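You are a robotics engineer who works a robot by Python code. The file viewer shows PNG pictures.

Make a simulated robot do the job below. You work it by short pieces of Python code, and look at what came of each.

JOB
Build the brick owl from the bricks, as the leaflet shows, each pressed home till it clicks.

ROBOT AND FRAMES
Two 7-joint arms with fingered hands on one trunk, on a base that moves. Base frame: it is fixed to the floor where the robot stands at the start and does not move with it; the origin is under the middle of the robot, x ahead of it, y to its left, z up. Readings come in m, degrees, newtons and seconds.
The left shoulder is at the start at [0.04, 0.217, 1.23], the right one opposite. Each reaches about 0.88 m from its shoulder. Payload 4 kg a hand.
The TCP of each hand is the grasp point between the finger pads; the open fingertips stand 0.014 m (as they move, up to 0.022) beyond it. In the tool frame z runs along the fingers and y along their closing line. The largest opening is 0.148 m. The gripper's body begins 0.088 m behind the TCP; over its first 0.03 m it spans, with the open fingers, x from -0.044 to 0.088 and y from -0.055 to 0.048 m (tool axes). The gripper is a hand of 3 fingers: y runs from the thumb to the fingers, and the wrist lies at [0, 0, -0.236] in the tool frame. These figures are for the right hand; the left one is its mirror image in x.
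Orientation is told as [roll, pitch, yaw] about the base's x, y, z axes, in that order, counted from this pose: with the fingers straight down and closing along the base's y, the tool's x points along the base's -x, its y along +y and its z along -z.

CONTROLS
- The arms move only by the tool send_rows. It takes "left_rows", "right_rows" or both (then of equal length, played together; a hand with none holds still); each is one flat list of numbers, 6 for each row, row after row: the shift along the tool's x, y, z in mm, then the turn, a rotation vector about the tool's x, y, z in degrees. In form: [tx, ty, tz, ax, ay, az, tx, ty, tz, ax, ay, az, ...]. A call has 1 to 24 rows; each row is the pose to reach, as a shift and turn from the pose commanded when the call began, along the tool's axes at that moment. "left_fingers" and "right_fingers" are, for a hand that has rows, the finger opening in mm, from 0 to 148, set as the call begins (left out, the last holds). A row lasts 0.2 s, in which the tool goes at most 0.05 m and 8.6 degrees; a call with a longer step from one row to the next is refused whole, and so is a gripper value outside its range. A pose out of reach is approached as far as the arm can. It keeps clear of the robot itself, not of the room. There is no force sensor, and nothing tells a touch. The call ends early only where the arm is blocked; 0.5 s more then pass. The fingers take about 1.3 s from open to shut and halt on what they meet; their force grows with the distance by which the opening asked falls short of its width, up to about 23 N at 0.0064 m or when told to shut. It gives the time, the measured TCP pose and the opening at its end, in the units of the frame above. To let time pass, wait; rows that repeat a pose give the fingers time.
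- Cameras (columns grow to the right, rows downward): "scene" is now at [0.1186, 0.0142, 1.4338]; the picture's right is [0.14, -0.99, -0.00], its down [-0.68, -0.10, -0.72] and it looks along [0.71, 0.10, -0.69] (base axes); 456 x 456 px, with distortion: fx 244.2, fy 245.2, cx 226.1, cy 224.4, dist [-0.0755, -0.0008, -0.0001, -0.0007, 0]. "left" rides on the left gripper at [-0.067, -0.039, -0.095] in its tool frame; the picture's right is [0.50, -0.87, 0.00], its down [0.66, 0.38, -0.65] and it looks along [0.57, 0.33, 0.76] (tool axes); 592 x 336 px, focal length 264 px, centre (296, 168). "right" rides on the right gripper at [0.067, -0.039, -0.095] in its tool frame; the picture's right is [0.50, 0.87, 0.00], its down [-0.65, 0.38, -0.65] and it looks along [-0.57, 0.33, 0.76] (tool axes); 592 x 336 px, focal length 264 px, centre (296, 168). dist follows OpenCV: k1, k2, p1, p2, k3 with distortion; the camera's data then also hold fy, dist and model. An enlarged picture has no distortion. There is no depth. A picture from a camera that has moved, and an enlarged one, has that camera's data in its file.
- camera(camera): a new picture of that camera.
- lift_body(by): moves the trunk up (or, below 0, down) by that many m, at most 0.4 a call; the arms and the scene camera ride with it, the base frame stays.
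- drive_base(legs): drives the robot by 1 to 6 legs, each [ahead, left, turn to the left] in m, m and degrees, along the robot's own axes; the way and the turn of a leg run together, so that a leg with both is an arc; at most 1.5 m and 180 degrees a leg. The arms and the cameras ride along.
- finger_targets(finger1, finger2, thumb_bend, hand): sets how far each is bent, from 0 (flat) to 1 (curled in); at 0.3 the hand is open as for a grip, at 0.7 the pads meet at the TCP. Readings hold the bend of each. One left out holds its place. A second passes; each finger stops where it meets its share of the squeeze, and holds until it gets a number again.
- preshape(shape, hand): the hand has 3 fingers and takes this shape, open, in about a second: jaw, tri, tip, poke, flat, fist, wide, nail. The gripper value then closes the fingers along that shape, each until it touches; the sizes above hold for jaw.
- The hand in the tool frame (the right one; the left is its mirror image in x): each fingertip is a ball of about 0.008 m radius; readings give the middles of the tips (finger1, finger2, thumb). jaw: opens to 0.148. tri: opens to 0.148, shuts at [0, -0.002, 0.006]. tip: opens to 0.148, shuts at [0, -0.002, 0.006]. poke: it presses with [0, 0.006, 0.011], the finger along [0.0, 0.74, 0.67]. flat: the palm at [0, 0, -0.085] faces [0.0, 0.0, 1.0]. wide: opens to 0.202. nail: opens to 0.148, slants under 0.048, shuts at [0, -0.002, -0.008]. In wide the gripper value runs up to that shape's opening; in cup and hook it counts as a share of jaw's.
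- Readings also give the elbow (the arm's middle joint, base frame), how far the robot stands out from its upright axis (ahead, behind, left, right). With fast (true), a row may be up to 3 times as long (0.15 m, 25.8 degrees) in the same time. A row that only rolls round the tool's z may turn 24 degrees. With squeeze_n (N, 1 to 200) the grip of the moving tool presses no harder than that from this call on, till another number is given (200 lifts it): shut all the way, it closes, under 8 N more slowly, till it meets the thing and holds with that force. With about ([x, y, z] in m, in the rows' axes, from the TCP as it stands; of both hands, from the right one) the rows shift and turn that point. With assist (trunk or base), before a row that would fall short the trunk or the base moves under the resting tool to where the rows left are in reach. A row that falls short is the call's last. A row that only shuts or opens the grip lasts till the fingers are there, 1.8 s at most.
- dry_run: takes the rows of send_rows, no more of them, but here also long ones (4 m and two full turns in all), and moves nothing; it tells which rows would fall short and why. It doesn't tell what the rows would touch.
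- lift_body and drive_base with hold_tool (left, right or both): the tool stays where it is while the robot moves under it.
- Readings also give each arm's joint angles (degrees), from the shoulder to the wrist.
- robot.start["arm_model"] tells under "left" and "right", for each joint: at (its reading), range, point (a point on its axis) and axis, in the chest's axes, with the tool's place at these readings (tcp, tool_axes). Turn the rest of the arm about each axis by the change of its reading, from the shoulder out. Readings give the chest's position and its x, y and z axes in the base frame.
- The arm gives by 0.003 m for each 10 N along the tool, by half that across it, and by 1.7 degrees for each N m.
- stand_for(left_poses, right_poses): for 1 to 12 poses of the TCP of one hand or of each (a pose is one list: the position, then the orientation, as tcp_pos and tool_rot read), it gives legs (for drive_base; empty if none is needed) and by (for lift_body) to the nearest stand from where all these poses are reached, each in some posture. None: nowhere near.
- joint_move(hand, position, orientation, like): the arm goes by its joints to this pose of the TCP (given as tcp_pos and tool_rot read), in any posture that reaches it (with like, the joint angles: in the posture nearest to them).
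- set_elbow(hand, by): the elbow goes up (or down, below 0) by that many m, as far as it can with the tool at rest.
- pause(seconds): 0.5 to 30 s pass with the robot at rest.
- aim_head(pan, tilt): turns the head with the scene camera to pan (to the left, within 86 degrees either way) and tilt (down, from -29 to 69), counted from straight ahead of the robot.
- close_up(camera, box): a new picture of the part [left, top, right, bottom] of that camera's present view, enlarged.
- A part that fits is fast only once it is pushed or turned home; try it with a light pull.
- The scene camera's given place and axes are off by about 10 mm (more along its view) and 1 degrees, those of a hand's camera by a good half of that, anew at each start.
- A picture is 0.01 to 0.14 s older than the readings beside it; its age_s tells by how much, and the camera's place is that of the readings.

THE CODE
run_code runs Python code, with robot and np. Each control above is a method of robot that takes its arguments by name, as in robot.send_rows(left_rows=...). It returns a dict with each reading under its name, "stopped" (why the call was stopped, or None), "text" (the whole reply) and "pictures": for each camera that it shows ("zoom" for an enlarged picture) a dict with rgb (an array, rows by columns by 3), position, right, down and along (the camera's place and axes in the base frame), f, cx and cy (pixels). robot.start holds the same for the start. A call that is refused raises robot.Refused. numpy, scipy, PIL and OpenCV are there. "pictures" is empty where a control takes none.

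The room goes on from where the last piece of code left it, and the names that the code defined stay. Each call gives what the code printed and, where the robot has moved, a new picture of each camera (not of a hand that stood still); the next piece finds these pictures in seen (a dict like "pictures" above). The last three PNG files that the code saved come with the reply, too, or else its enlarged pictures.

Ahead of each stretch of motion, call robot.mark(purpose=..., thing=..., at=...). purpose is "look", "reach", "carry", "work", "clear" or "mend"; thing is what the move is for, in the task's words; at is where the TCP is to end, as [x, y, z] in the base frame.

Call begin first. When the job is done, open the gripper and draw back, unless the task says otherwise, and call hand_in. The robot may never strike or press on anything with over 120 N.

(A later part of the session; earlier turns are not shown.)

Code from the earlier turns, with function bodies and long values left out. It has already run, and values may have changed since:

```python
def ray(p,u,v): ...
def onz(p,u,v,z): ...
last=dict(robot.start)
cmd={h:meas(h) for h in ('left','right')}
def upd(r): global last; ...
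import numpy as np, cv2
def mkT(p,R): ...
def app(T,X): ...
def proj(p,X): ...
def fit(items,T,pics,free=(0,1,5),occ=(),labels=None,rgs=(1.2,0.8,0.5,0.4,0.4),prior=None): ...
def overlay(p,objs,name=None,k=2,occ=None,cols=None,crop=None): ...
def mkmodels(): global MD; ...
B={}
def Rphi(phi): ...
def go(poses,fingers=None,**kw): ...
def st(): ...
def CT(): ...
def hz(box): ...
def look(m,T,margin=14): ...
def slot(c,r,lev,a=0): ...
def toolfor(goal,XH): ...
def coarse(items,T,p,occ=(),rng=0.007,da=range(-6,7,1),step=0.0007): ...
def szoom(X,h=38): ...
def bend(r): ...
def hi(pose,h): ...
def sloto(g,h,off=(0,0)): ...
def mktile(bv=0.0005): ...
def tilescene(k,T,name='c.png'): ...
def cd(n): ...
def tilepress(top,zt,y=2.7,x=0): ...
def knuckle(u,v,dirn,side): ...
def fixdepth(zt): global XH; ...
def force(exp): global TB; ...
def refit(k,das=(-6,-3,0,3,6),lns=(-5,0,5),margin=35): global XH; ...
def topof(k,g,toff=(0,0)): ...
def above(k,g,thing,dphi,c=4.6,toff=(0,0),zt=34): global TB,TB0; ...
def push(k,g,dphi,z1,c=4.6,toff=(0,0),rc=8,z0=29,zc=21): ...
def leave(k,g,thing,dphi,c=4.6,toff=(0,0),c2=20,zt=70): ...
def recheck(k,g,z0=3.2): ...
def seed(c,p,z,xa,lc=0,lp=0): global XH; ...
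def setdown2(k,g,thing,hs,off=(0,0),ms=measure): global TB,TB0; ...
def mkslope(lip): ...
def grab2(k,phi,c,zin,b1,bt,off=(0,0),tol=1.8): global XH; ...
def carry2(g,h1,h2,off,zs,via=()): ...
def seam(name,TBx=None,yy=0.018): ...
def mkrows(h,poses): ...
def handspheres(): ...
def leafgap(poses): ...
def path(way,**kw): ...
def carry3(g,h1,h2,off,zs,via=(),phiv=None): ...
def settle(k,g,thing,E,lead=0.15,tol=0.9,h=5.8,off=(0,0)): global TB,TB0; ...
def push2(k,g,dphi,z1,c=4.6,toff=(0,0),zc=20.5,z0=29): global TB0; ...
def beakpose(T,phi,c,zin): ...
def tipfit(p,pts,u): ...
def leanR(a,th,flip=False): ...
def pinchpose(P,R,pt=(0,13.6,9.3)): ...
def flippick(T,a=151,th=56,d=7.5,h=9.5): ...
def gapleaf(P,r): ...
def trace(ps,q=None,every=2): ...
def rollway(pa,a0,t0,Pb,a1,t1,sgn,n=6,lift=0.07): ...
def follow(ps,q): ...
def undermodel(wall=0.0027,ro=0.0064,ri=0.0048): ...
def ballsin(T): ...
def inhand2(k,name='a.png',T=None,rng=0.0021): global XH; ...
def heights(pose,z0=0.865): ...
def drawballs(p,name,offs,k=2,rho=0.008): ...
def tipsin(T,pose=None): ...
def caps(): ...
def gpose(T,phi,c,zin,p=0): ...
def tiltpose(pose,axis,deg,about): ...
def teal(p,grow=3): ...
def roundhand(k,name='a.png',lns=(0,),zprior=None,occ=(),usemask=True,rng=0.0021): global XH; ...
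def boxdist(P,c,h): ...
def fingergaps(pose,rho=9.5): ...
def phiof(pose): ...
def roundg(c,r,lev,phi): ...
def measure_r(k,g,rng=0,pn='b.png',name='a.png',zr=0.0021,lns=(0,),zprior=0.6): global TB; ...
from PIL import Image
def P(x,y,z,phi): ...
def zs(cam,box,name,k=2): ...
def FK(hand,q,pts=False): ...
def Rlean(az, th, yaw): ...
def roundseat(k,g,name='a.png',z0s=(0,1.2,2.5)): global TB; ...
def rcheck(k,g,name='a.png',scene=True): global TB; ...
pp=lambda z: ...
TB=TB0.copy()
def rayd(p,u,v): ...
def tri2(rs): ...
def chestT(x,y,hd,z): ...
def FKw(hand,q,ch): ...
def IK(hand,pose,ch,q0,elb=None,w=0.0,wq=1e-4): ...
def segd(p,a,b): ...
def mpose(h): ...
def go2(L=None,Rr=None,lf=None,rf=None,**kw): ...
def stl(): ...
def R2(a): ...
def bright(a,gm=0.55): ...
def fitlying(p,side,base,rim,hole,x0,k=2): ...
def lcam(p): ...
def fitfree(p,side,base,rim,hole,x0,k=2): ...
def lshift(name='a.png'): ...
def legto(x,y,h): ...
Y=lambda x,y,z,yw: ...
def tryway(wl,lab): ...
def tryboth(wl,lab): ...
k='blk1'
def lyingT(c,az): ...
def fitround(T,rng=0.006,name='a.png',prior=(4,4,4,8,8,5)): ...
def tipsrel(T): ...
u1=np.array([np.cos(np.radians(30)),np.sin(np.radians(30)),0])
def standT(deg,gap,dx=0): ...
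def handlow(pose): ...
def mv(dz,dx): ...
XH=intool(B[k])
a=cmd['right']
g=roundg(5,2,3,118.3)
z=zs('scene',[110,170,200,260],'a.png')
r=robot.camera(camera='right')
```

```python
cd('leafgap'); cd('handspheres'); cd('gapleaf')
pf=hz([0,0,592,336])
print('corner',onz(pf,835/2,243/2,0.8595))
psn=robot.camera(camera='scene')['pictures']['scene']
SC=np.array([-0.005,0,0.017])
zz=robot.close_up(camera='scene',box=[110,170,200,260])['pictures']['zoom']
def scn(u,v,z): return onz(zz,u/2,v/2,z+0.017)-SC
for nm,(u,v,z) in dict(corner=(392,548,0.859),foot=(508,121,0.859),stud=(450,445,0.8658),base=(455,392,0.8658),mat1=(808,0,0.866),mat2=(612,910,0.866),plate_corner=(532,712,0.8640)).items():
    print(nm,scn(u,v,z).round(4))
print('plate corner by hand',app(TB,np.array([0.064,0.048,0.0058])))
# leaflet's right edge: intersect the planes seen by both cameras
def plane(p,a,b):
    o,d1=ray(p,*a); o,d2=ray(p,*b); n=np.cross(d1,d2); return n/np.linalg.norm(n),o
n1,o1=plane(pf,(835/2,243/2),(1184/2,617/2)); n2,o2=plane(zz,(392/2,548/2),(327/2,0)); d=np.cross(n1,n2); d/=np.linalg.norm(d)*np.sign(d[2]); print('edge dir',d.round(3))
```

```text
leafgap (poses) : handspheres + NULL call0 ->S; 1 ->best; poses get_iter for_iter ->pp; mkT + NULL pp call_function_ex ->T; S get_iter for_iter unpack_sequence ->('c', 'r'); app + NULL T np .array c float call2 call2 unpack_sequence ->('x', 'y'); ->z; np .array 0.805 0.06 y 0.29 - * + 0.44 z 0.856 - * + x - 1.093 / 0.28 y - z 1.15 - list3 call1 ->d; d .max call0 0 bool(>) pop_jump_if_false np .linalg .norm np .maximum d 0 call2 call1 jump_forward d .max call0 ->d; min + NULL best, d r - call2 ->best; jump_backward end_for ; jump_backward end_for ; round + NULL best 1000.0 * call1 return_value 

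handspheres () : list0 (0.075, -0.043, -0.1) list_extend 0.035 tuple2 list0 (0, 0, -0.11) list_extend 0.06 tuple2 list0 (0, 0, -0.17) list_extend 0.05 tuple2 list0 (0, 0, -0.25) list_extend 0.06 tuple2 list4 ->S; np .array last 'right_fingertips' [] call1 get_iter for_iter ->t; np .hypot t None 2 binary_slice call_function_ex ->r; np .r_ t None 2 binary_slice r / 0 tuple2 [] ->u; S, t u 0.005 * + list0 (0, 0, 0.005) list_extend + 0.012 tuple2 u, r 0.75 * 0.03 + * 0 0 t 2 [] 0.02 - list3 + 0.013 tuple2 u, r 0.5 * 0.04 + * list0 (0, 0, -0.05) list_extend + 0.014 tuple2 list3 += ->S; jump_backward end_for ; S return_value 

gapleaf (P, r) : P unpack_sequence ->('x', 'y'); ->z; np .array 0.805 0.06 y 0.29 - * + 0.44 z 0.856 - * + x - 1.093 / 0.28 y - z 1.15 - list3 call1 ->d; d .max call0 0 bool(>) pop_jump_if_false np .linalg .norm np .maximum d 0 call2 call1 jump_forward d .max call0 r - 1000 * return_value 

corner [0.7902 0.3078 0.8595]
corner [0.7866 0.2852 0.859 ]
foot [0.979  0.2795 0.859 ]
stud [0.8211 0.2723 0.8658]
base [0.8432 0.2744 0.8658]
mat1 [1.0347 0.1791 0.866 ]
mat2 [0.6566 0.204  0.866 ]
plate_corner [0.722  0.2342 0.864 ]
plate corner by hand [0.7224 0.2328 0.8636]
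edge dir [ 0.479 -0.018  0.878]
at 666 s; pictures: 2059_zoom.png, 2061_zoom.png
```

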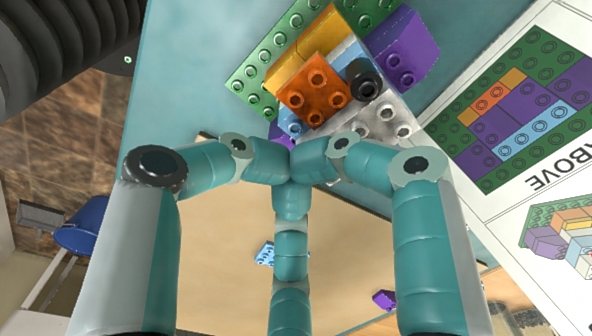

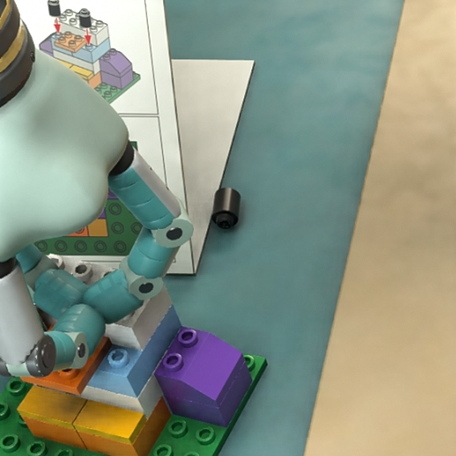

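```python
B[k]=lyingT([0.8335,0.2735,0.868],185)
aE=-85; thE=50
def endpose(T,up_=2.0,side=1.5,th=thE,a=None):
    ax=T[:3,2]; az=np.degrees(np.arctan2(ax[1],ax[0])); a=az+90-360 if a is None else a
    h=np.array([np.cos(np.radians(a)),np.sin(np.radians(a)),0])
    P_=app(T,np.array([0,0,0.01175]))+[0,0,up_*1e-3]+h*side*1e-3
    return pinchpose(P_,leanR(a,th),pt=(0,11.4,12))
gp=endpose(B[k],a=aE)
hv=(gp[0]+np.array([0.002,-0.024,0.024]),gp[1])
way=[(np.array([0.69,0.262,0.99]),Rphi(105)),(np.array([0.77,0.19,0.985]),leanR(-55,20)),(np.array([0.83,0.20,0.935]),leanR(aE,44)),hv]
ps,ok=path(way)
print(robot.dry_run(right_rows=mkrows('right',ps+[gp]))['text'].split('\n')[0])
E0=np.array([0.787,0.285,0.859]); ED=np.array([0.479,-0.018,0.878])
def leafd(X_):
    d=X_-E0; t=np.clip(d@ED,0,0.30); n=np.cross([0,1,0],ED); n/=np.linalg.norm(n)
    e=d-t*ED
    return abs(d@n) if (e[1]>0 and 0<t<0.3) else np.linalg.norm(e)
u2=np.array([-u1[0],u1[1],0])
HS=[('t1',u1*0.031+[0,0,0.012],.009),('t2',u2*0.031+[0,0,0.012],.009),('d1',u1*0.043+[0,0,-0.005],.011),('d2',u2*0.043+[0,0,-0.005],.011),('thP',np.array([0,-0.03,-0.04]),.013),('thD',np.array([0,0.004,-0.028]),.011),('thM',np.array([0,-0.04,-0.09]),.015),('palm',np.array([0,0,-0.115]),.055),('cam',np.array([0.075,-0.043,-0.1]),.03),('wrist',np.array([0,0,-0.236]),.08)]
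for p_ in ps[::2]+[hv,gp]:
    T_=mkT(*p_); ds={n:round((leafd(app(T_,c))-r)*1e3) for n,c,r in HS}; mn=min(ds,key=ds.get); print(p_[0].round(3),round(phiof(p_)),mn,ds[mn])
print(ds)
```

```text
rows 16 leaflet gap 15
every row is in reach
[0.682 0.278 0.974] 113 t1 116
[0.701 0.252 0.989] 99 d1 100
[0.727 0.229 0.988] 86 d1 78
[0.753 0.206 0.986] 73 d1 75
[0.777 0.191 0.979] 59 cam 51
[0.8   0.195 0.96 ] 46 cam 51
[0.822 0.199 0.942] 33 cam 74
[0.833 0.233 0.917] 26 t2 46
[0.834 0.246 0.91 ] 25 t2 33
[0.832 0.27  0.886] 25 thP 12
{'t1': 51, 't2': 13, 'd1': 61, 'd2': 25, 'thP': 12, 'thD': 32, 'thM': 42, 'palm': 46, 'cam': 43, 'wrist': 115}
at 666 s; pictures: scene
```

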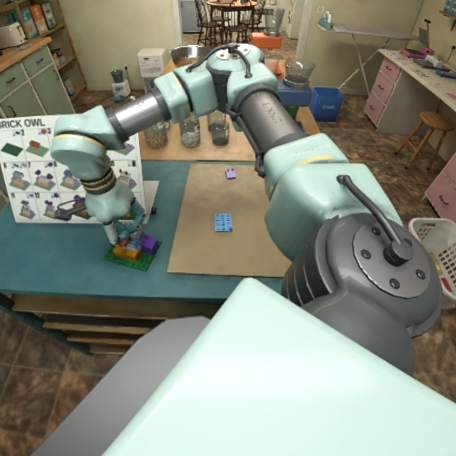

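```python
robot.mark(purpose='mend',thing='dropped black round brick by the leaflet',at=[float(v) for v in gp[0]])
go(ps,fingers=36,squeeze_n=200)
upd(robot.finger_targets(finger1=bend(31),finger2=bend(31),thumb_bend=0.95,hand='right')); st(); print(last['right_fingertips'])
r=robot.camera(camera='right'); Image.fromarray(r['pictures']['right']['rgb']).resize((1184,672)).save('b.png')
try:
    Tn=fitround(B[k],rng=0.009); tipsrel(Tn)
except Exception as e: print(repr(e))
```

```text
tcp [833.9 246.1 910.6] err [0.2 0.1 0.2] roterr [-0.12  0.19 -0.1 ] rot [-49.9, -0.2, -175.1] w 0.033 bend [0.58, 0.57, 0.96]
 tips r [31.  31.5 24.9] z [  5.2   5.8 -33.1] q [65.9, 75.5, -91.2, 96.4, -65.3, 27.0, -58.2] t 672.0
[[0.0267, 0.0158, 0.0052], [-0.0269, 0.0163, 0.0058], [-0.0009, 0.0249, -0.0331]]
centre [833.2 275.9 864.3] axis az -175.0 el 0.4 0.341 48 0.035 [0.95 0.92 1.64 9.53 1.29]
  along -14.7 radial 43.1 dz 28.1 z 892.2
  along 38.9 radial 42.3 dz 26.9 z 891.5
  along 13.0 radial 81.8 dz 45.5 z 909.9
at 672 s; pictures: scene, right, b.png, a.png
```

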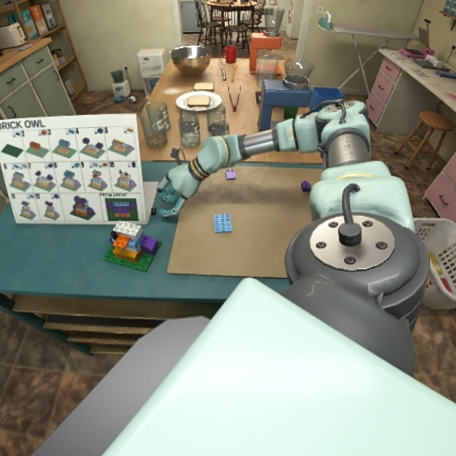

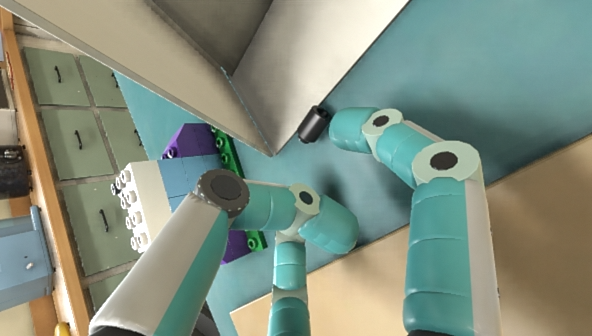

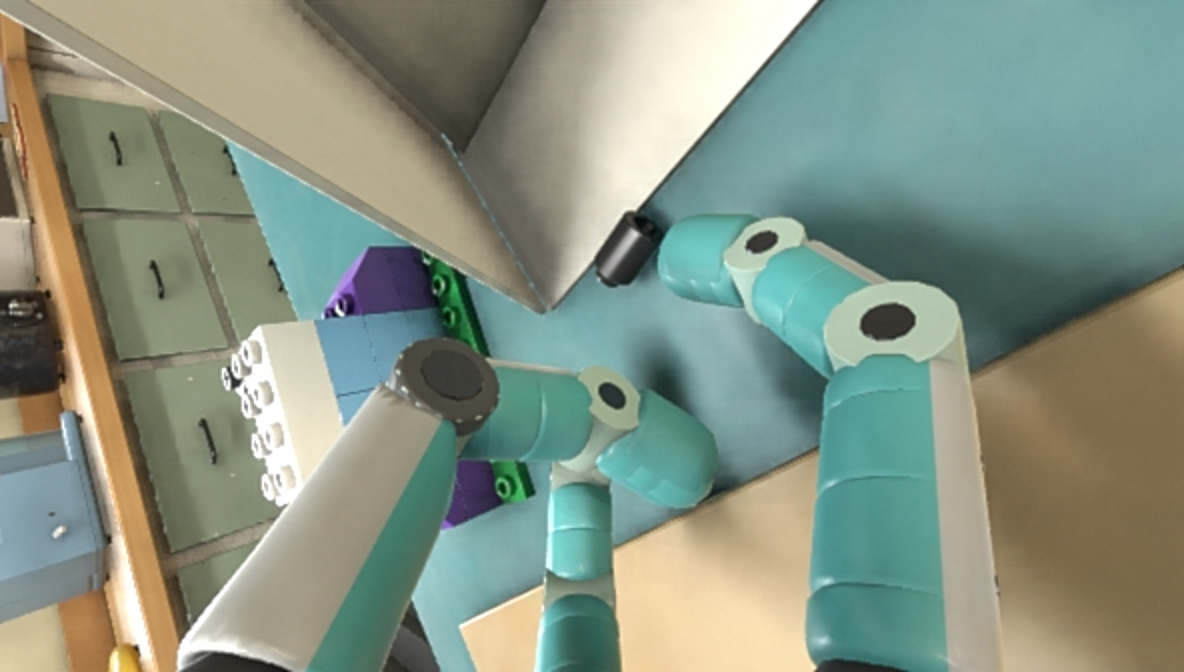

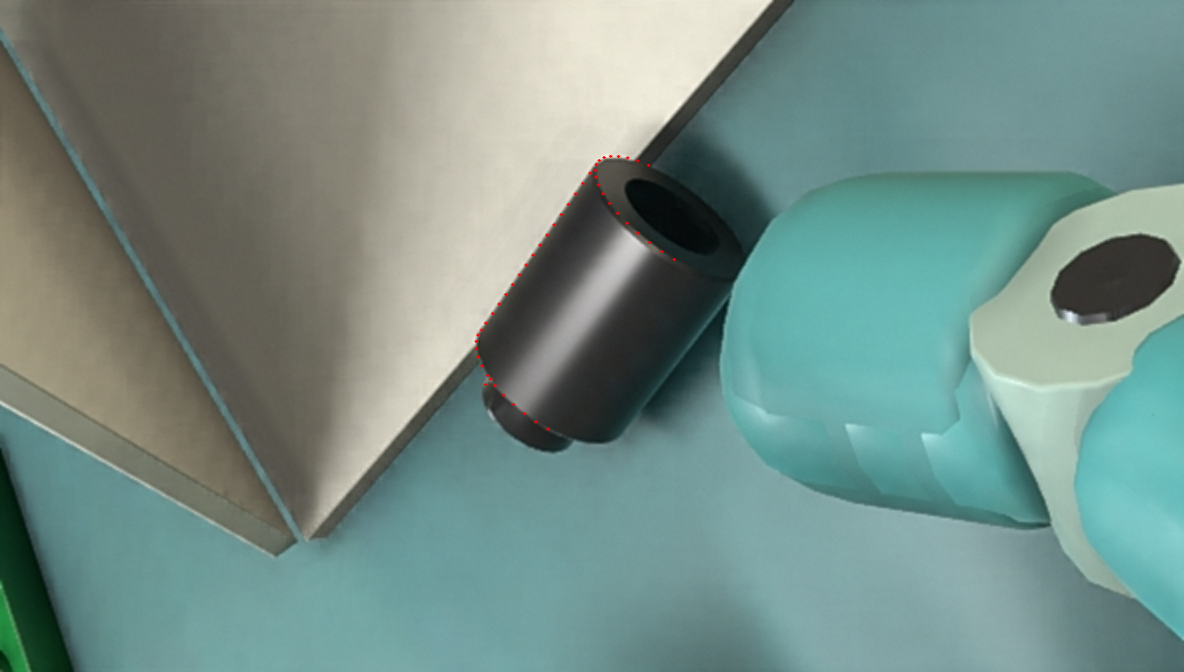

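```python
pk=look(MD['round'],B[k],22)
x,f_=fitlying(pk,[(592,172),(535,255),(480,335),(728,292),(675,362),(625,430)],[(610,157),(650,167),(700,197),(738,243),(720,280),(670,257),(620,215)],[(482,360),(510,400),(560,434),(600,443)],None,[833,275,866,185])
print(x,f_.round(2))
Tn=lyingT(x[:3]*1e-3,x[3])
def fitround2(T,rng=0.002,name='a.png',prior=(4,4,4,3,3,5),dzs=(0,)):
    m=MD['round']; p=look(m,T,22); p['caps']=[]
    T1=coarse([(m,np.eye(4))],T,p,rng=rng,da=(0,),step=0.0004) if rng else T
    T1,info=fit(m,T1,[p],free=range(5),rgs=(0.8,0.6,0.5,0.4,0.35),prior=prior)
    c=app(T1,np.array([0,0,0.0096]))
    print('centre',(c*1e3).round(1),'axis az %.1f el %.1f'%(np.degrees(np.arctan2(T1[1,2],T1[0,2])),np.degrees(np.arcsin(T1[2,2]))),info['n'],info['med'],info.get('sd'))
    if name: overlay(p,[(m,T1)],name,k=2)
    return T1
Tn=fitround2(Tn,rng=0)
print('foot corner',onz(pk,322/2,538/2,x[2]*1e-3-0.0078),'edge',onz(pk,660/2,160/2,x[2]*1e-3-0.0078))
```

```text
[832.3464 276.7992 862.6403 185.202 ] [-0.06 -0.04 -0.02 -0.11 -0.08  0.06  0.01 -0.    0.1  -0.12  0.1  -0.03
 -0.12 -0.01  0.07  0.07  0.01]
centre [833.4 275.7 864.7] axis az -174.8 el 0.8 102 0.054 [0.37 0.35 0.66 3.56 0.64]
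foot corner [0.7832 0.2885 0.8548] edge [0.8405 0.2864 0.8548]
at 672 s; pictures: a.png
```

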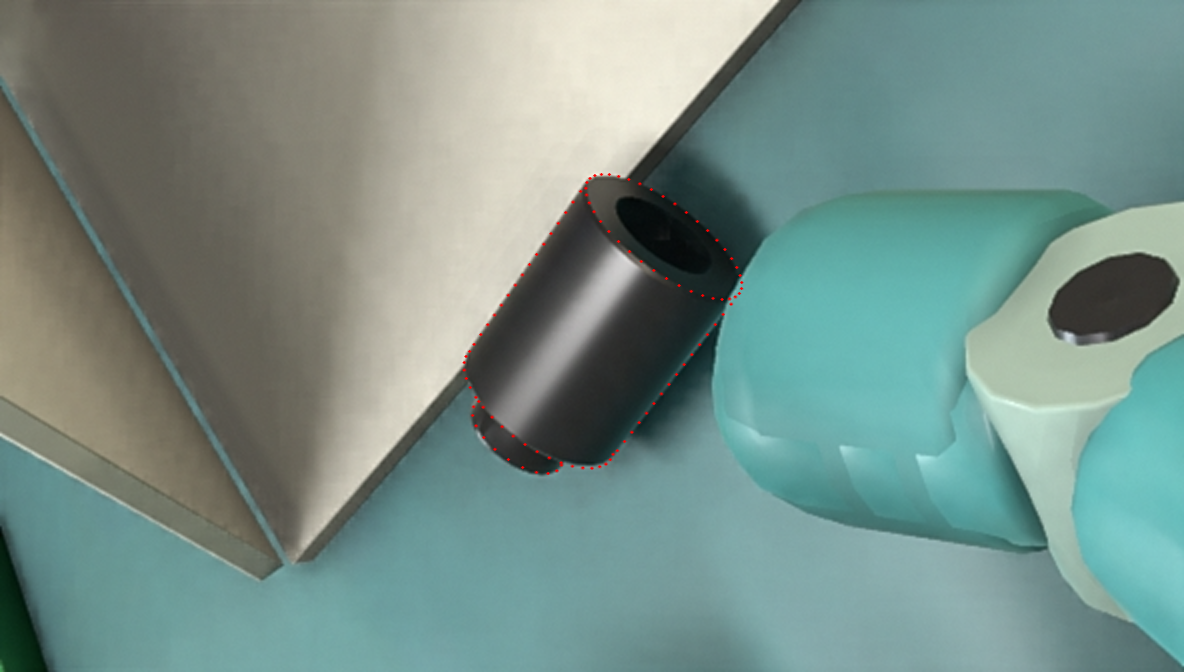

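```python
B[k]=lyingT([0.8331,0.2760,0.8642],185.2)
gp=endpose(B[k],up_=3.0,side=1.5,a=aE)
bk=lambda d:(gp[0]+np.array([0.0001,-0.001,0.001])*d*0.707,gp[1])
go([bk(22),bk(11),bk(3),gp,gp]); st()
Tn=fitround2(B[k],rng=0.003)
def tipsrel(T,off=0.006):
    c=T[:3,3]; a=T[:3,2]; W=app(CT(),np.array(last['right_fingertips'])+[0,0,off])
    for w in W[:2]:
        d=w-c; al=d@a; pr=d-al*a; print('  along %.1f radial %.1f  perp %s'%(al*1e3,np.linalg.norm(pr)*1e3,(pr*1e3).round(1)))
tipsrel(Tn)
z=szoom(Tn[:3,3],h=38); Image.fromarray(z['rgb']).resize((912,912),Image.BICUBIC).save('b.png')
```

```text
tcp [831.7 271.7 884.9] err [ 0.4 -0.8  1.3] roterr [-0.12  0.19 -0.1 ] rot [-49.9, -0.2, -175.1] w 0.0305 bend [0.57, 0.58, 0.97]
 tips r [31.1 30.6 26.2] z [  6.6   5.1 -29.2] q [63.8, 70.4, -91.3, 92.5, -65.1, 24.1, -57.5] t 673.7
centre [833.1 275.9 864.4] axis az -174.8 el 1.2 101 0.065 [0.38 0.23 0.57 3.54 0.7 ]
  along -15.6 radial 3.3  perp [ 0.3 -3.3  0.3]
  along 38.2 radial 4.6  perp [ 0.4 -4.5 -0.3]
at 674 s; pictures: scene, right, a.png, b.png
```

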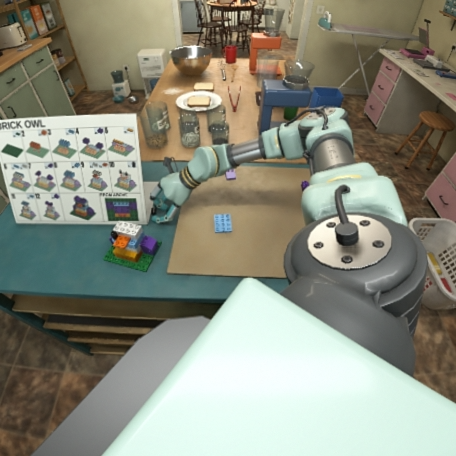

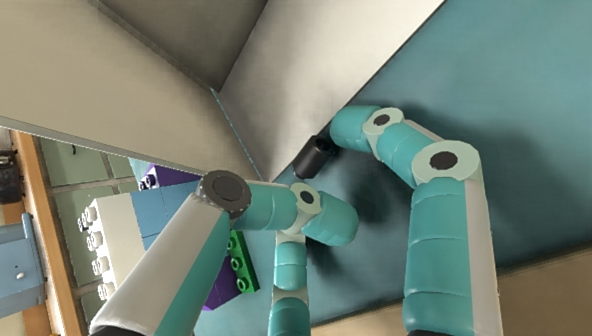

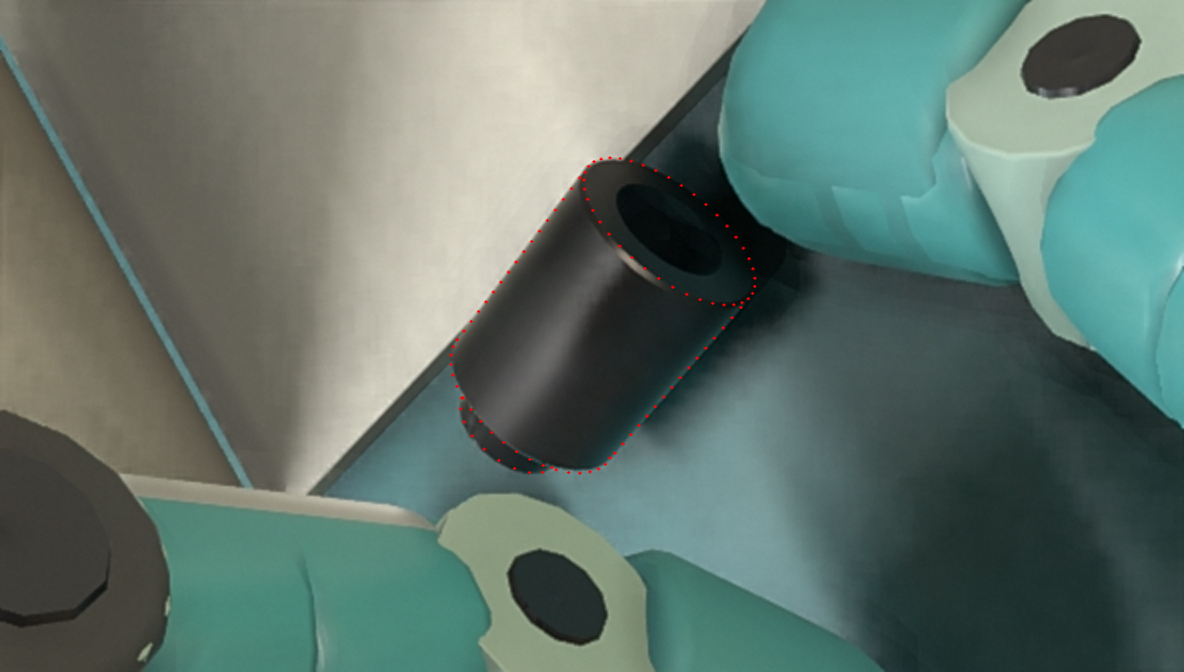

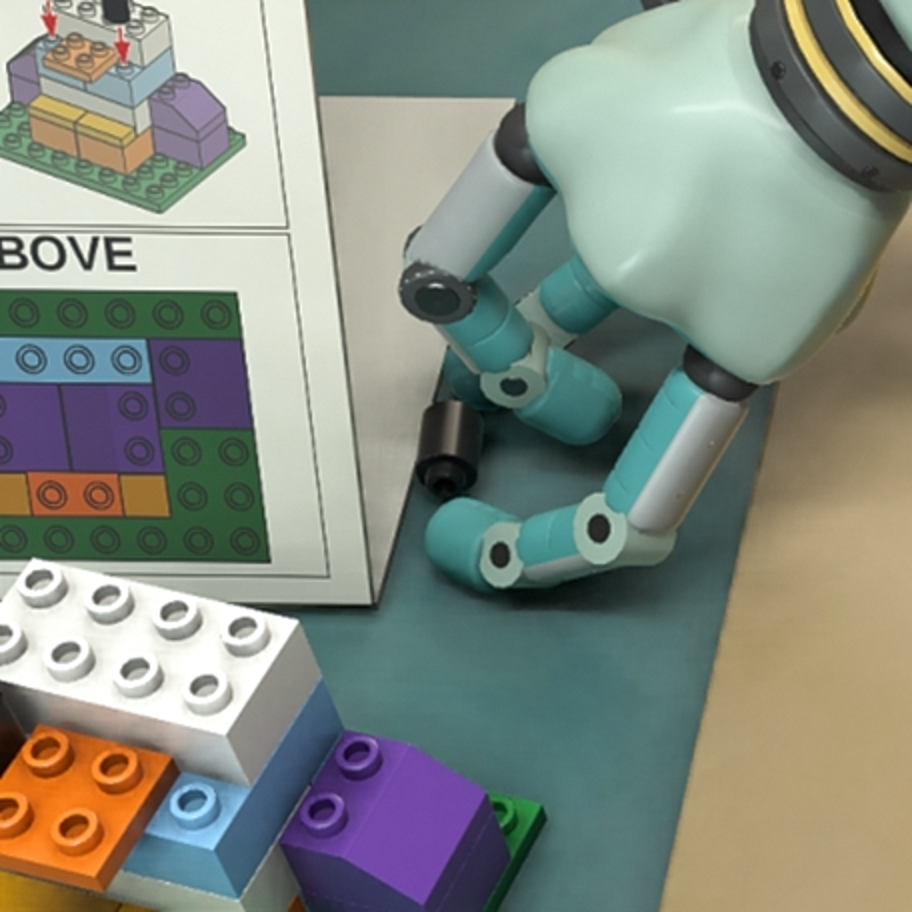

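```python
upd(robot.finger_targets(finger1=bend(24),finger2=bend(24),hand='right'))
gp=(gp[0]+np.array([0,0.0008,-0.0018]),gp[1]); go([gp,gp]); st()
Tn=fitround2(Tn,rng=0.002,name=None); tipsrel(Tn)
upd(robot.finger_targets(finger1=bend(17.5),finger2=bend(17.5),hand='right')); st(); print(last['right_fingertips'])
Tn=fitround2(Tn,rng=0.003); tipsrel(Tn)
z=szoom(Tn[:3,3],h=38); Image.fromarray(z['rgb']).resize((912,912),Image.BICUBIC).save('b.png')
```

```text
tcp [832.  272.  882.7] err [ 0.7 -1.3  0.9] roterr [-0.12  0.19 -0.1 ] rot [-49.9, -0.2, -175.1] w 0.028 bend [0.62, 0.61, 0.96]
 tips r [23.1 24.  26.4] z [  7.    6.4 -30.5] q [63.6, 70.2, -91.3, 92.4, -65.0, 24.0, -57.6] t 675.3
centre [830.3 277.2 861.6] axis az -174.8 el 2.9 96 0.071 [0.49 0.27 0.69 3.42 0.8 ]
  along -10.0 radial 3.9  perp [ 0.4 -2.4  3. ]
  along 29.8 radial 3.0  perp [ 0.3 -2.2  2. ]
tcp [830.8 273.4 883. ] err [-0.5  0.1  1.2] roterr [-0.12  0.19 -0.1 ] rot [-49.9, -0.2, -175.1] w 0.0271 bend [0.62, 0.65, 0.97]
 tips r [22.8 18.2 25.1] z [  4.7   5.  -29. ] q [63.5, 70.2, -91.3, 92.4, -65.0, 24.0, -57.7] t 676.3
[[0.0188, 0.0129, 0.0047], [-0.0156, 0.0094, 0.005], [0.0, 0.0251, -0.029]]
centre [832.1 276.5 863.7] axis az -174.9 el 6.1 77 0.07 [0.54 0.3  0.79 3.07 1.06]
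  along -7.8 radial 4.6  perp [ 0.6 -3.3  3.2]
  along 26.7 radial 2.2  perp [ 0.3 -0.7  2.1]
at 676 s; pictures: scene, right, a.png, b.png
```

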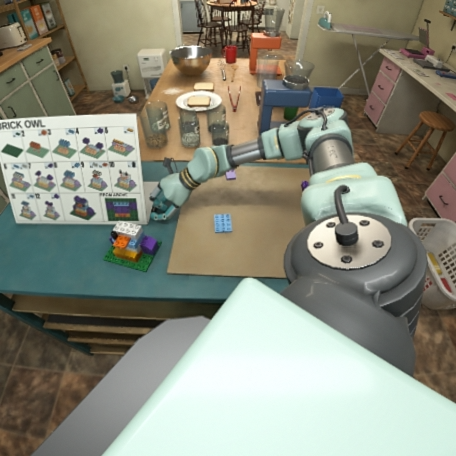

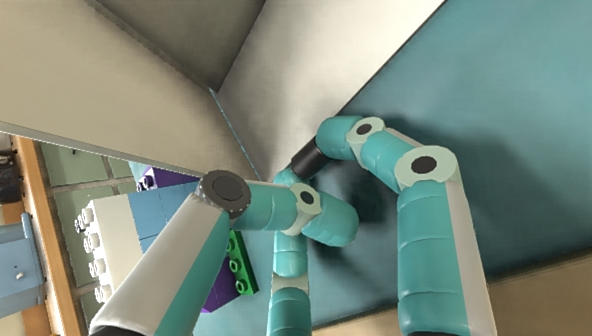

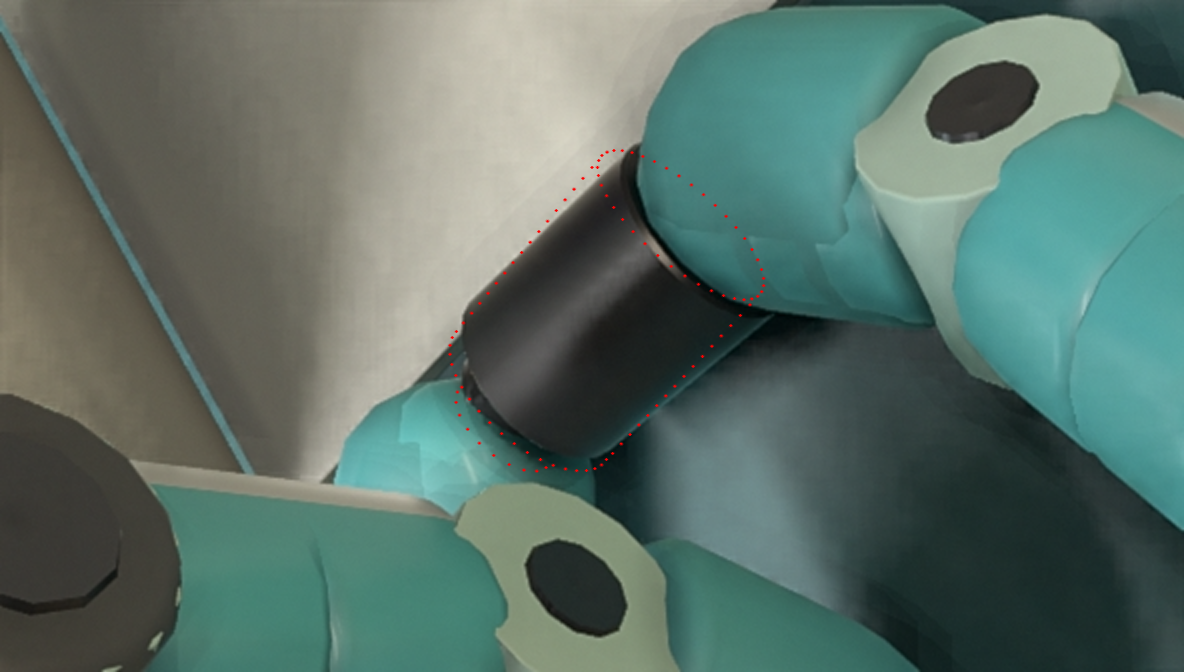

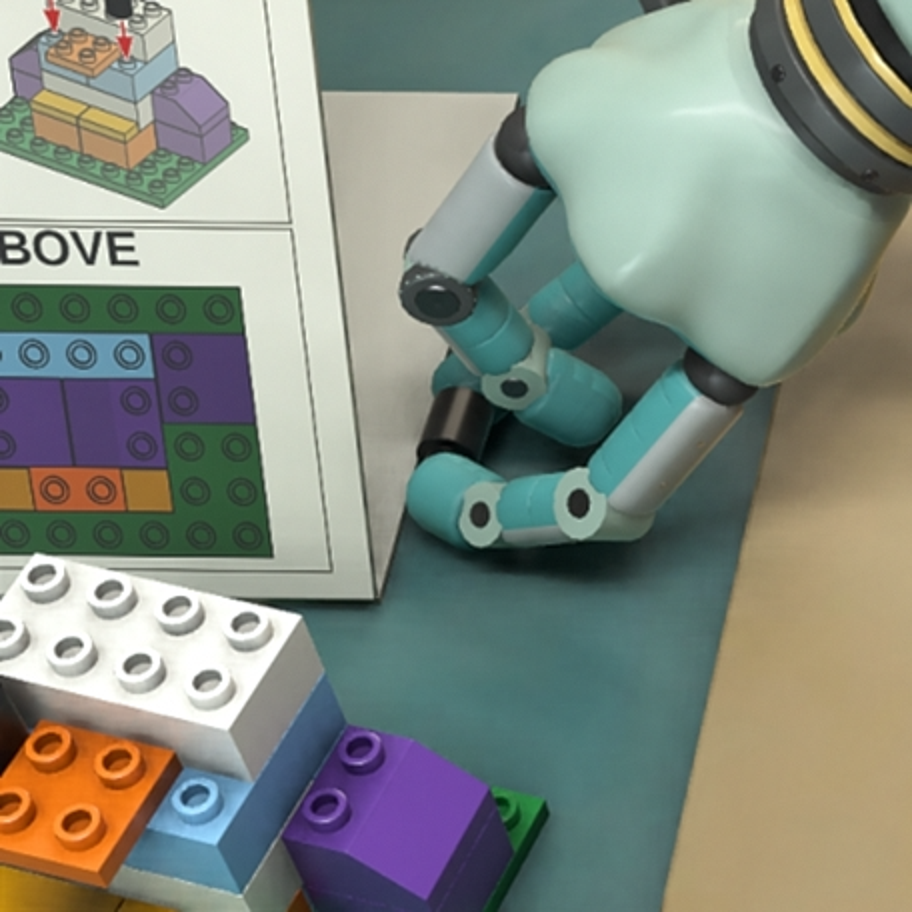

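```python
a=cmd['right']
go([(a[0]+np.array(d),a[1]) for d in ([0,-0.002,0.003],[0,-0.008,0.008],[0.001,-0.018,0.014],[0.002,-0.026,0.018],[0.002,-0.026,0.018])]); st(); print(last['right_fingertips'])
W=app(CT(),np.array(last['right_fingertips'])+[0,0,0.006]); ax=(W[1]-W[0]); ax/=np.linalg.norm(ax)
xx=np.array([0,0,1.])-ax[2]*ax; xx/=np.linalg.norm(xx); T0=np.eye(4); T0[:3,:3]=np.c_[xx,np.cross(ax,xx),ax]; T0[:3,3]=(W[0]+W[1])/2-ax*0.0112
Tn=fitround2(T0,rng=0.004,prior=(4,4,4,6,6,5)); tipsrel(Tn); XH=np.linalg.inv(CT())@Tn; print(XH.round(4))
```

```text
tcp [833.5 246.9 899.2] err [ 0.2 -0.4 -0.6] roterr [-0.12  0.19 -0.1 ] rot [-49.9, -0.2, -175.1] w 0.0269 bend [0.62, 0.66, 0.97]
 tips r [24.4 16.4 25.1] z [  6.    5.4 -29. ] q [63.6, 74.6, -90.1, 95.5, -64.2, 26.1, -59.6] t 677.7
[[0.0198, 0.0142, 0.006], [-0.0137, 0.009, 0.0054], [0.0, 0.0251, -0.029]]
centre [836.3 249.9 881.4] axis az 178.2 el 9.3 88 0.066 [0.6  0.38 0.84 3.18 0.87]
  along -6.9 radial 2.6  perp [ 0.4 -0.3  2.6]
  along 26.9 radial 2.1  perp [ 0.2 -1.5  1.4]
[[ 0.1849  0.0776 -0.9797  0.0126]
 [-0.8735 -0.4438 -0.2     0.0145]
 [-0.4503  0.8928 -0.0143  0.0138]
 [ 0.      0.      0.      1.    ]]
at 678 s; pictures: scene, right, a.png
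```

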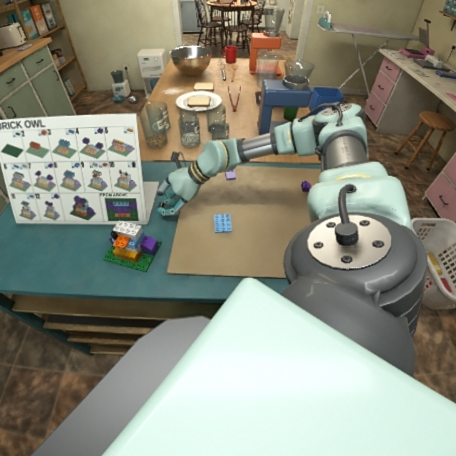

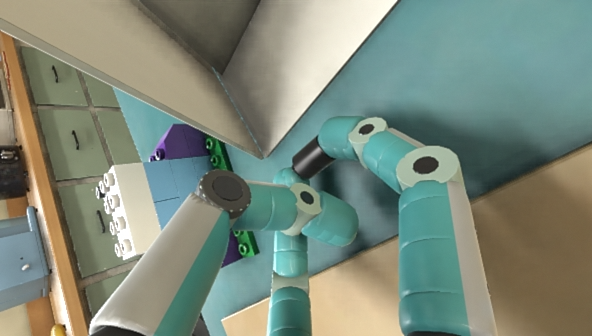

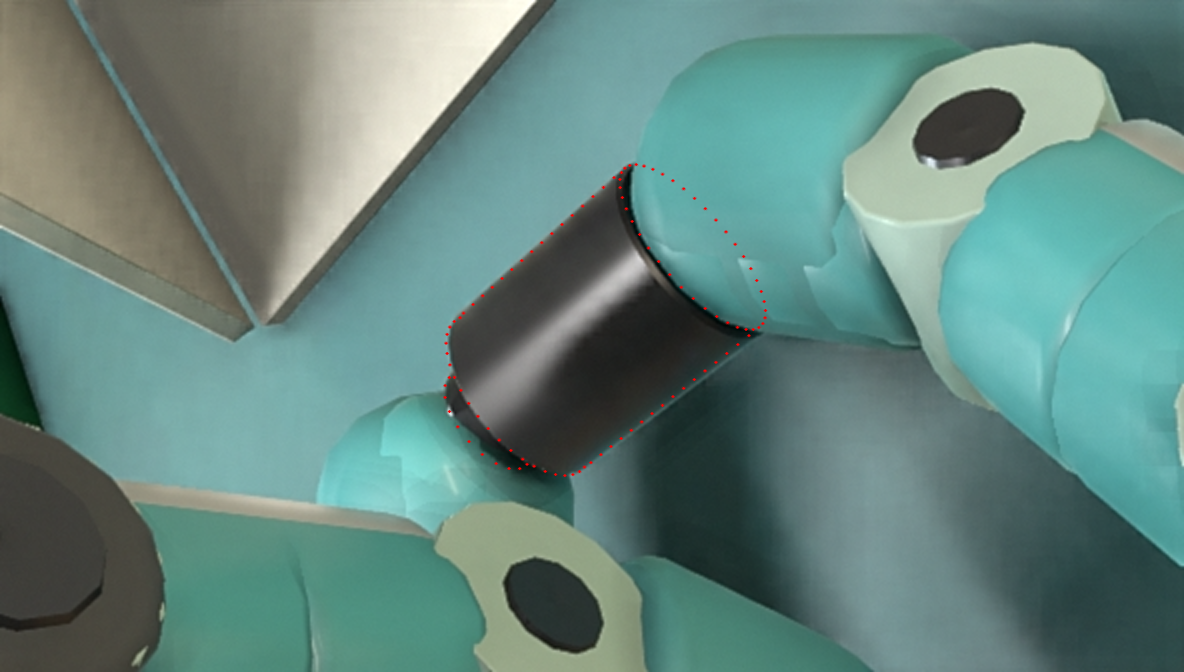

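```python
cen=app(XH,np.array([0,0,0.0096])); axt=XH[:3,2]
def endtool(Pc,a,th):
    R_=leanR(a,th); return (np.array(Pc)-R_@cen,R_)
R_=leanR(-170,0); az0=np.degrees(np.arctan2(*(R_@axt)[1::-1])); print(az0)
aS=-170+(100-az0); print(aS)
Pc=np.array([0.888,0.108,0.8728])
way=[endtool([0.845,0.215,0.892],-92,44),endtool([0.872,0.150,0.893],-122,20),endtool(Pc+[0,0,0.014],aS,0),endtool(Pc+[0,0,0.004],aS,0)]
ps,ok=path(way,slow=0.008)
gp2=pinchpose(Pc+[0,0,0.002],leanR(-80,-7),pt=(0,9.1,10.3))
rot=[pinchpose(Pc+[0,0,0.009],leanR(-80,th),pt=(0,7,10.3)) for th in (15,35,50,64)]
print(robot.dry_run(right_rows=mkrows('right',ps[::2]+[ps[-1],hi(gp2,30),gp2]+rot))['text'].split('\n')[0])
for p_ in ps[::2]:
    T_=mkT(*p_); print(p_[0].round(3),round(phiof(p_)),{n:round((app(T_,c)[2]-0.866-r)*1e3) for n,c,r in HS if n in('t1','t2','d1','d2')},min(round((leafd(app(T_,c))-r)*1e3) for n,c,r in HS))
ch52=(np.array(last['chest position']),np.array(last['chest axes']).T)
q=np.array(last['right_joint angles'])
for p_ in ps[::3]+[gp2]+rot:
    q,e,Pj=IK('right',p_,ch52,q,np.array([0.7,-0.25,1.25]),w=0.1); print(q.round(),round(e,4))
```

```text
88.46201959606363
-158.4620195960636
rows 15 leaflet gap 31
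every row is in reach
[0.836 0.238 0.903] 24 {'t1': 8, 't2': 8, 'd1': 13, 'd2': 13} 41
[0.845 0.208 0.911] 18 {'t1': 16, 't2': 17, 'd1': 23, 'd2': 24} 66
[0.856 0.188 0.91 ] 10 {'t1': 16, 't2': 18, 'd1': 25, 'd2': 27} 80
[0.867 0.168 0.91 ] 1 {'t1': 17, 't2': 18, 'd1': 28, 'd2': 30} 96
[0.877 0.151 0.909] -9 {'t1': 17, 't2': 18, 'd1': 30, 'd2': 31} 104
[0.885 0.138 0.906] -20 {'t1': 15, 't2': 17, 'd1': 29, 'd2': 31} 105
[0.894 0.124 0.902] -31 {'t1': 14, 't2': 15, 'd1': 28, 'd2': 30} 94
[0.899 0.116 0.89 ] -38 {'t1': 3, 't2': 3, 'd1': 18, 'd2': 18} 87
[ 71.  75. -99.  97. -67.  24. -53.] 0.0
[  80.   79. -104.  104. -105.   36.  -10.] 0.0
[  87.   77. -106.  105. -120.   57.    8.] 0.0
[  88.   73. -105.   99. -120.   72.   15.] 0.0
[  87.   70. -103.   90. -117.   84.   20.] 0.0
[  85.   64. -104.   85. -121.   93.  -53.] 0.0
[  83.   76. -102.   89. -101.   70.  -58.] 0.0
[  77.   83. -103.   85.  -67.   51.  -80.] 0.0
[  70.   84. -104.   79.  -32.   50. -113.] 0.0
[  60.   80. -104.   70.   -7.   62. -142.] 0.0
at 678 s; pictures: scene
```

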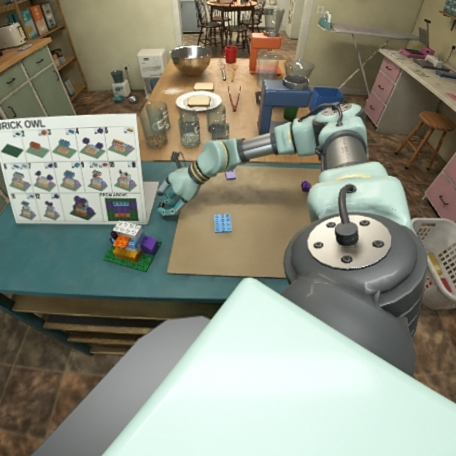

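```python
robot.mark(purpose='mend',thing='dropped black round brick, to the mat',at=[float(v) for v in endtool(Pc,aS,0)[0]])
go(ps+[ps[-1]]); st(); print(last['right_fingertips'])
Tn=fitround2(CT()@XH,rng=0.002,prior=(4,4,4,6,6,5)); tipsrel(Tn)
pb=robot.camera(camera='right')['pictures']['right']; print([np.round(proj(pb,B[n][:3,3])) for n in ('b34','slopeA')])
```

```text
tcp [899.6 114.8 890.2] err [ 1.1 -0.8 -0.3] roterr [-0.07  0.19  0.06] rot [0.2, 0.0, 111.6] w 0.0267 bend [0.62, 0.66, 0.97]
 tips r [24.4 16.4 25.1] z [  6.    5.4 -29. ] q [87.7, 68.6, -105.5, 85.0, -114.2, 85.8, 22.2] t 681.3
[[0.0198, 0.0142, 0.006], [-0.0137, 0.009, 0.0054], [0.0, 0.0251, -0.029]]
centre [888.4 107.3 877.7] axis az 100.0 el -1.1 86 0.038 [0.46 0.33 0.72 1.52 6.91]
  along -6.2 radial 1.5  perp [1.4 0.3 0.5]
  along 27.6 radial 1.7  perp [-0.2  0.   1.7]
[array([462., 203.]), array([ 321., -296.])]
at 681 s; pictures: scene, right, a.png
```

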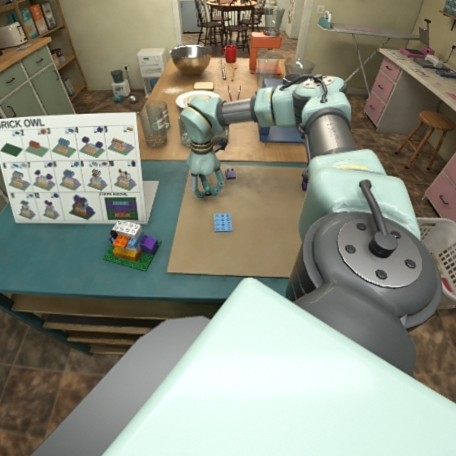

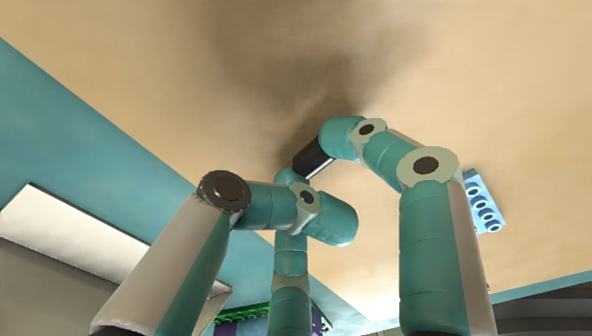

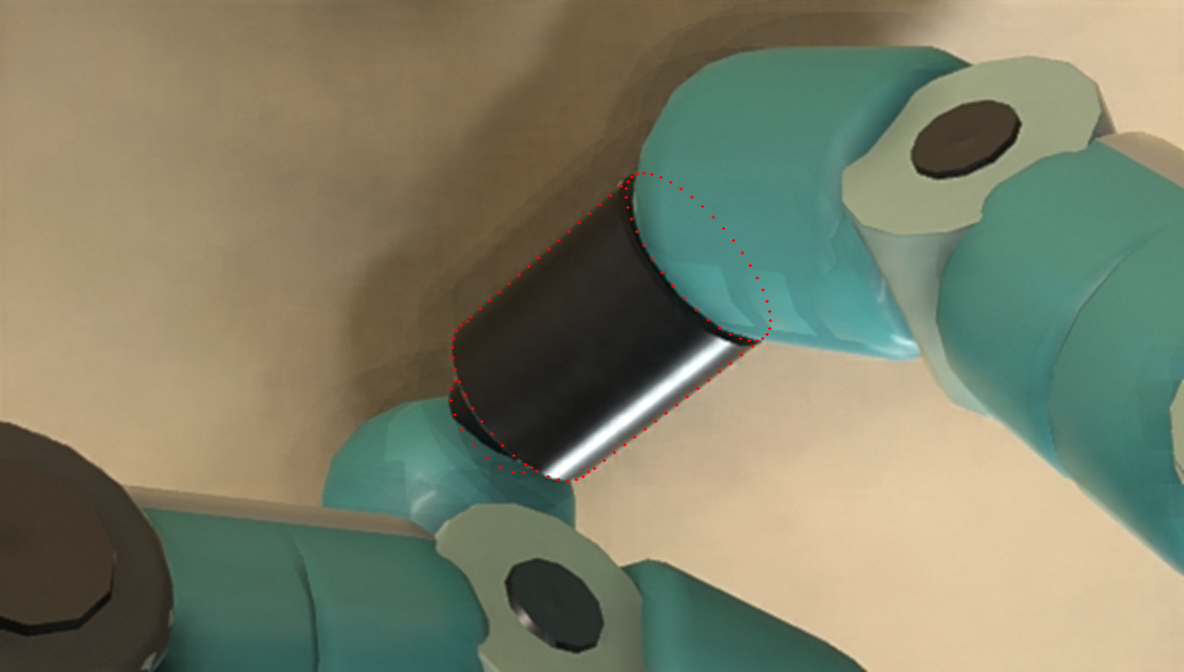

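```python
a=cmd['right']; go([hi(a,-2.5),hi(a,-5.0),hi(a,-5.0)]); st()
upd(robot.finger_targets(finger1=bend(29),hand='right')); st()
upd(robot.finger_targets(finger2=bend(28),hand='right')); st()
Tn=fitround2(lyingT([0.8884,0.1073,0.8725],100),rng=0.005,prior=(4,4,4,2,6,5)); tipsrel(Tn)
```

```text
tcp [898.3 114.8 885.5] err [-0.2 -0.8  0. ] roterr [-0.04  0.09  0.06] rot [0.1, 0.0, 111.6] w 0.0269 bend [0.62, 0.66, 0.97]
 tips r [24.4 16.4 25.2] z [  6.    5.4 -28.1] q [87.0, 68.3, -105.4, 84.5, -114.0, 85.1, 22.3] t 682.1
tcp [898.3 114.6 885.3] err [-0.2 -1.  -0.2] roterr [-0.04  0.09  0.06] rot [0.1, 0.0, 111.6] w 0.0302 bend [0.58, 0.63, 0.95]
 tips r [29.9 20.1 26.1] z [  6.8   6.5 -29.9] q [87.0, 68.3, -105.4, 84.5, -114.0, 85.0, 22.3] t 683.1
tcp [898.3 114.6 885.3] err [-0.2 -1.  -0.2] roterr [-0.04  0.09  0.06] rot [0.1, 0.0, 111.6] w 0.0298 bend [0.58, 0.59, 0.97]
 tips r [30.4 28.8 24.7] z [  6.2   5.5 -29.1] q [87.0, 68.3, -105.4, 84.5, -114.0, 85.0, 22.3] t 684.0
centre [888.8 105.  871.5] axis az 100.0 el 0.7 96 0.047 [0.35 0.21 0.53 1.17 6.4 ]
  along -10.3 radial 2.5  perp [1.3 0.2 2.1]
  along 39.5 radial 8.4  perp [-8.  -1.4  2.2]
at 684 s; pictures: scene, right, a.png
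```

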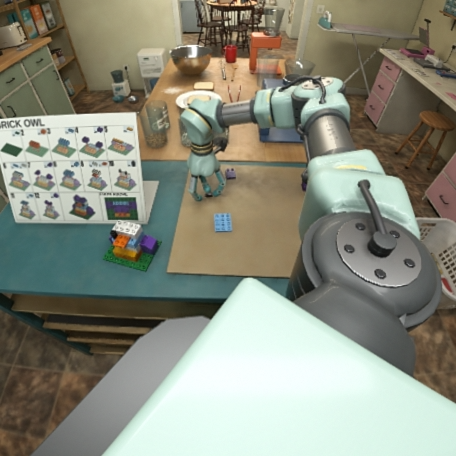

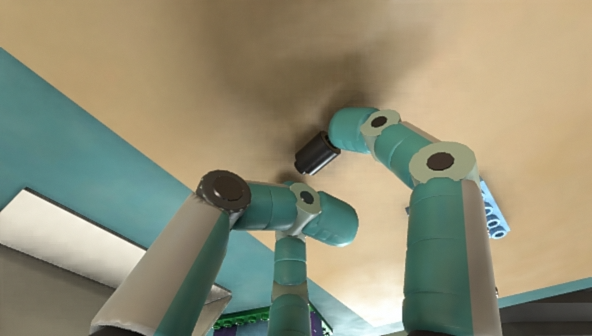

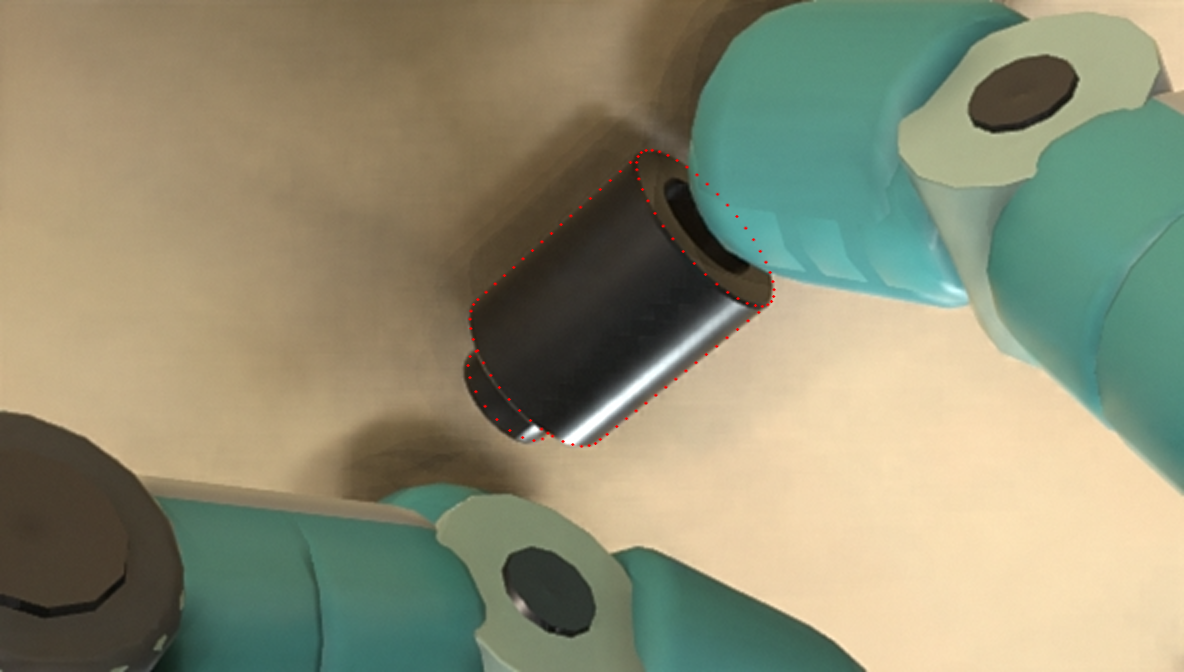

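```python
def fitround2(T,rng=0.002,name='a.png',prior=(4,4,4,3,3,5),mask=False):
    m=MD['round']; p=look(m,T,22); p['caps']=[]
    if mask: p['mask']=teal(p)
    T1=coarse([(m,np.eye(4))],T,p,rng=rng,da=(-6,-3,0,3,6) if abs(T[2,2])<0.5 else (0,),step=0.0004) if rng else T
    T1,info=fit(m,T1,[p],free=range(6),rgs=(0.8,0.6,0.5,0.4,0.35),prior=prior)
    c=app(T1,np.array([0,0,0.0096]))
    print('centre',(c*1e3).round(1),'axis az %.1f el %.1f'%(np.degrees(np.arctan2(T1[1,2],T1[0,2])),np.degrees(np.arcsin(T1[2,2]))),info['n'],info['med'],info.get('sd'))
    if name: overlay(p,[(m,T1)],name,k=2)
    return T1
Tn=fitround2(Tn,rng=0.002,prior=(4,4,4,1,1,6),name=None,mask=True)
azr=np.degrees(np.arctan2(Tn[1,2],Tn[0,2])); aR=azr-180
B[k]=lyingT(app(Tn,np.array([0,0,0.0096])),azr)
Pk=app(B[k],np.array([0,0,0.0120]))+[0,0,0.0024]
gp=pinchpose(Pk,leanR(aR,-7),pt=(0,9.1,10.3))
a=cmd['right']
ps,ok=path([hi(a,24),hi(gp,27)],slow=0.01)
robot.mark(purpose='mend',thing='black round brick, to stand it upright',at=[float(v) for v in gp[0]])
if ok:
    go(ps)
    upd(robot.finger_targets(finger1=bend(21),finger2=bend(21),thumb_bend=0.0,hand='right')); st()
    B[k]=fitround2(B[k],rng=0.004,prior=(4,4,4,1,1,6),mask=True); tipsrel(B[k])
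```

```text
centre [888.6 105.2 871.1] axis az 99.4 el 1.0 88 0.032 [0.4  0.24 0.57 0.66 1.19 0.51]
rows 13 leaflet gap 61
tcp [887.  117.4 909.3] err [ 0.5 -0.3 -0.3] roterr [ 0.03 -0.2   0.06] rot [7.0, 0.2, -170.5] w 0.0568 bend [0.63, 0.63, 0.56]
 tips r [20.9 20.6 58.6] z [ 6.1  5.8 12.2] q [97.0, 64.8, -115.9, 87.6, -116.6, 91.6, -52.1] t 688.6
centre [887.7 101.2 868.9] axis az 100.4 el -0.5 97 0.048 [0.56 0.52 1.03 0.67 1.19 0.58]
  along 13.4 radial 35.8  perp [19.1  3.8 30. ]
  along 14.4 radial 34.4  perp [-16.   -2.7  30.3]
at 689 s; pictures: scene, right, a.png
```

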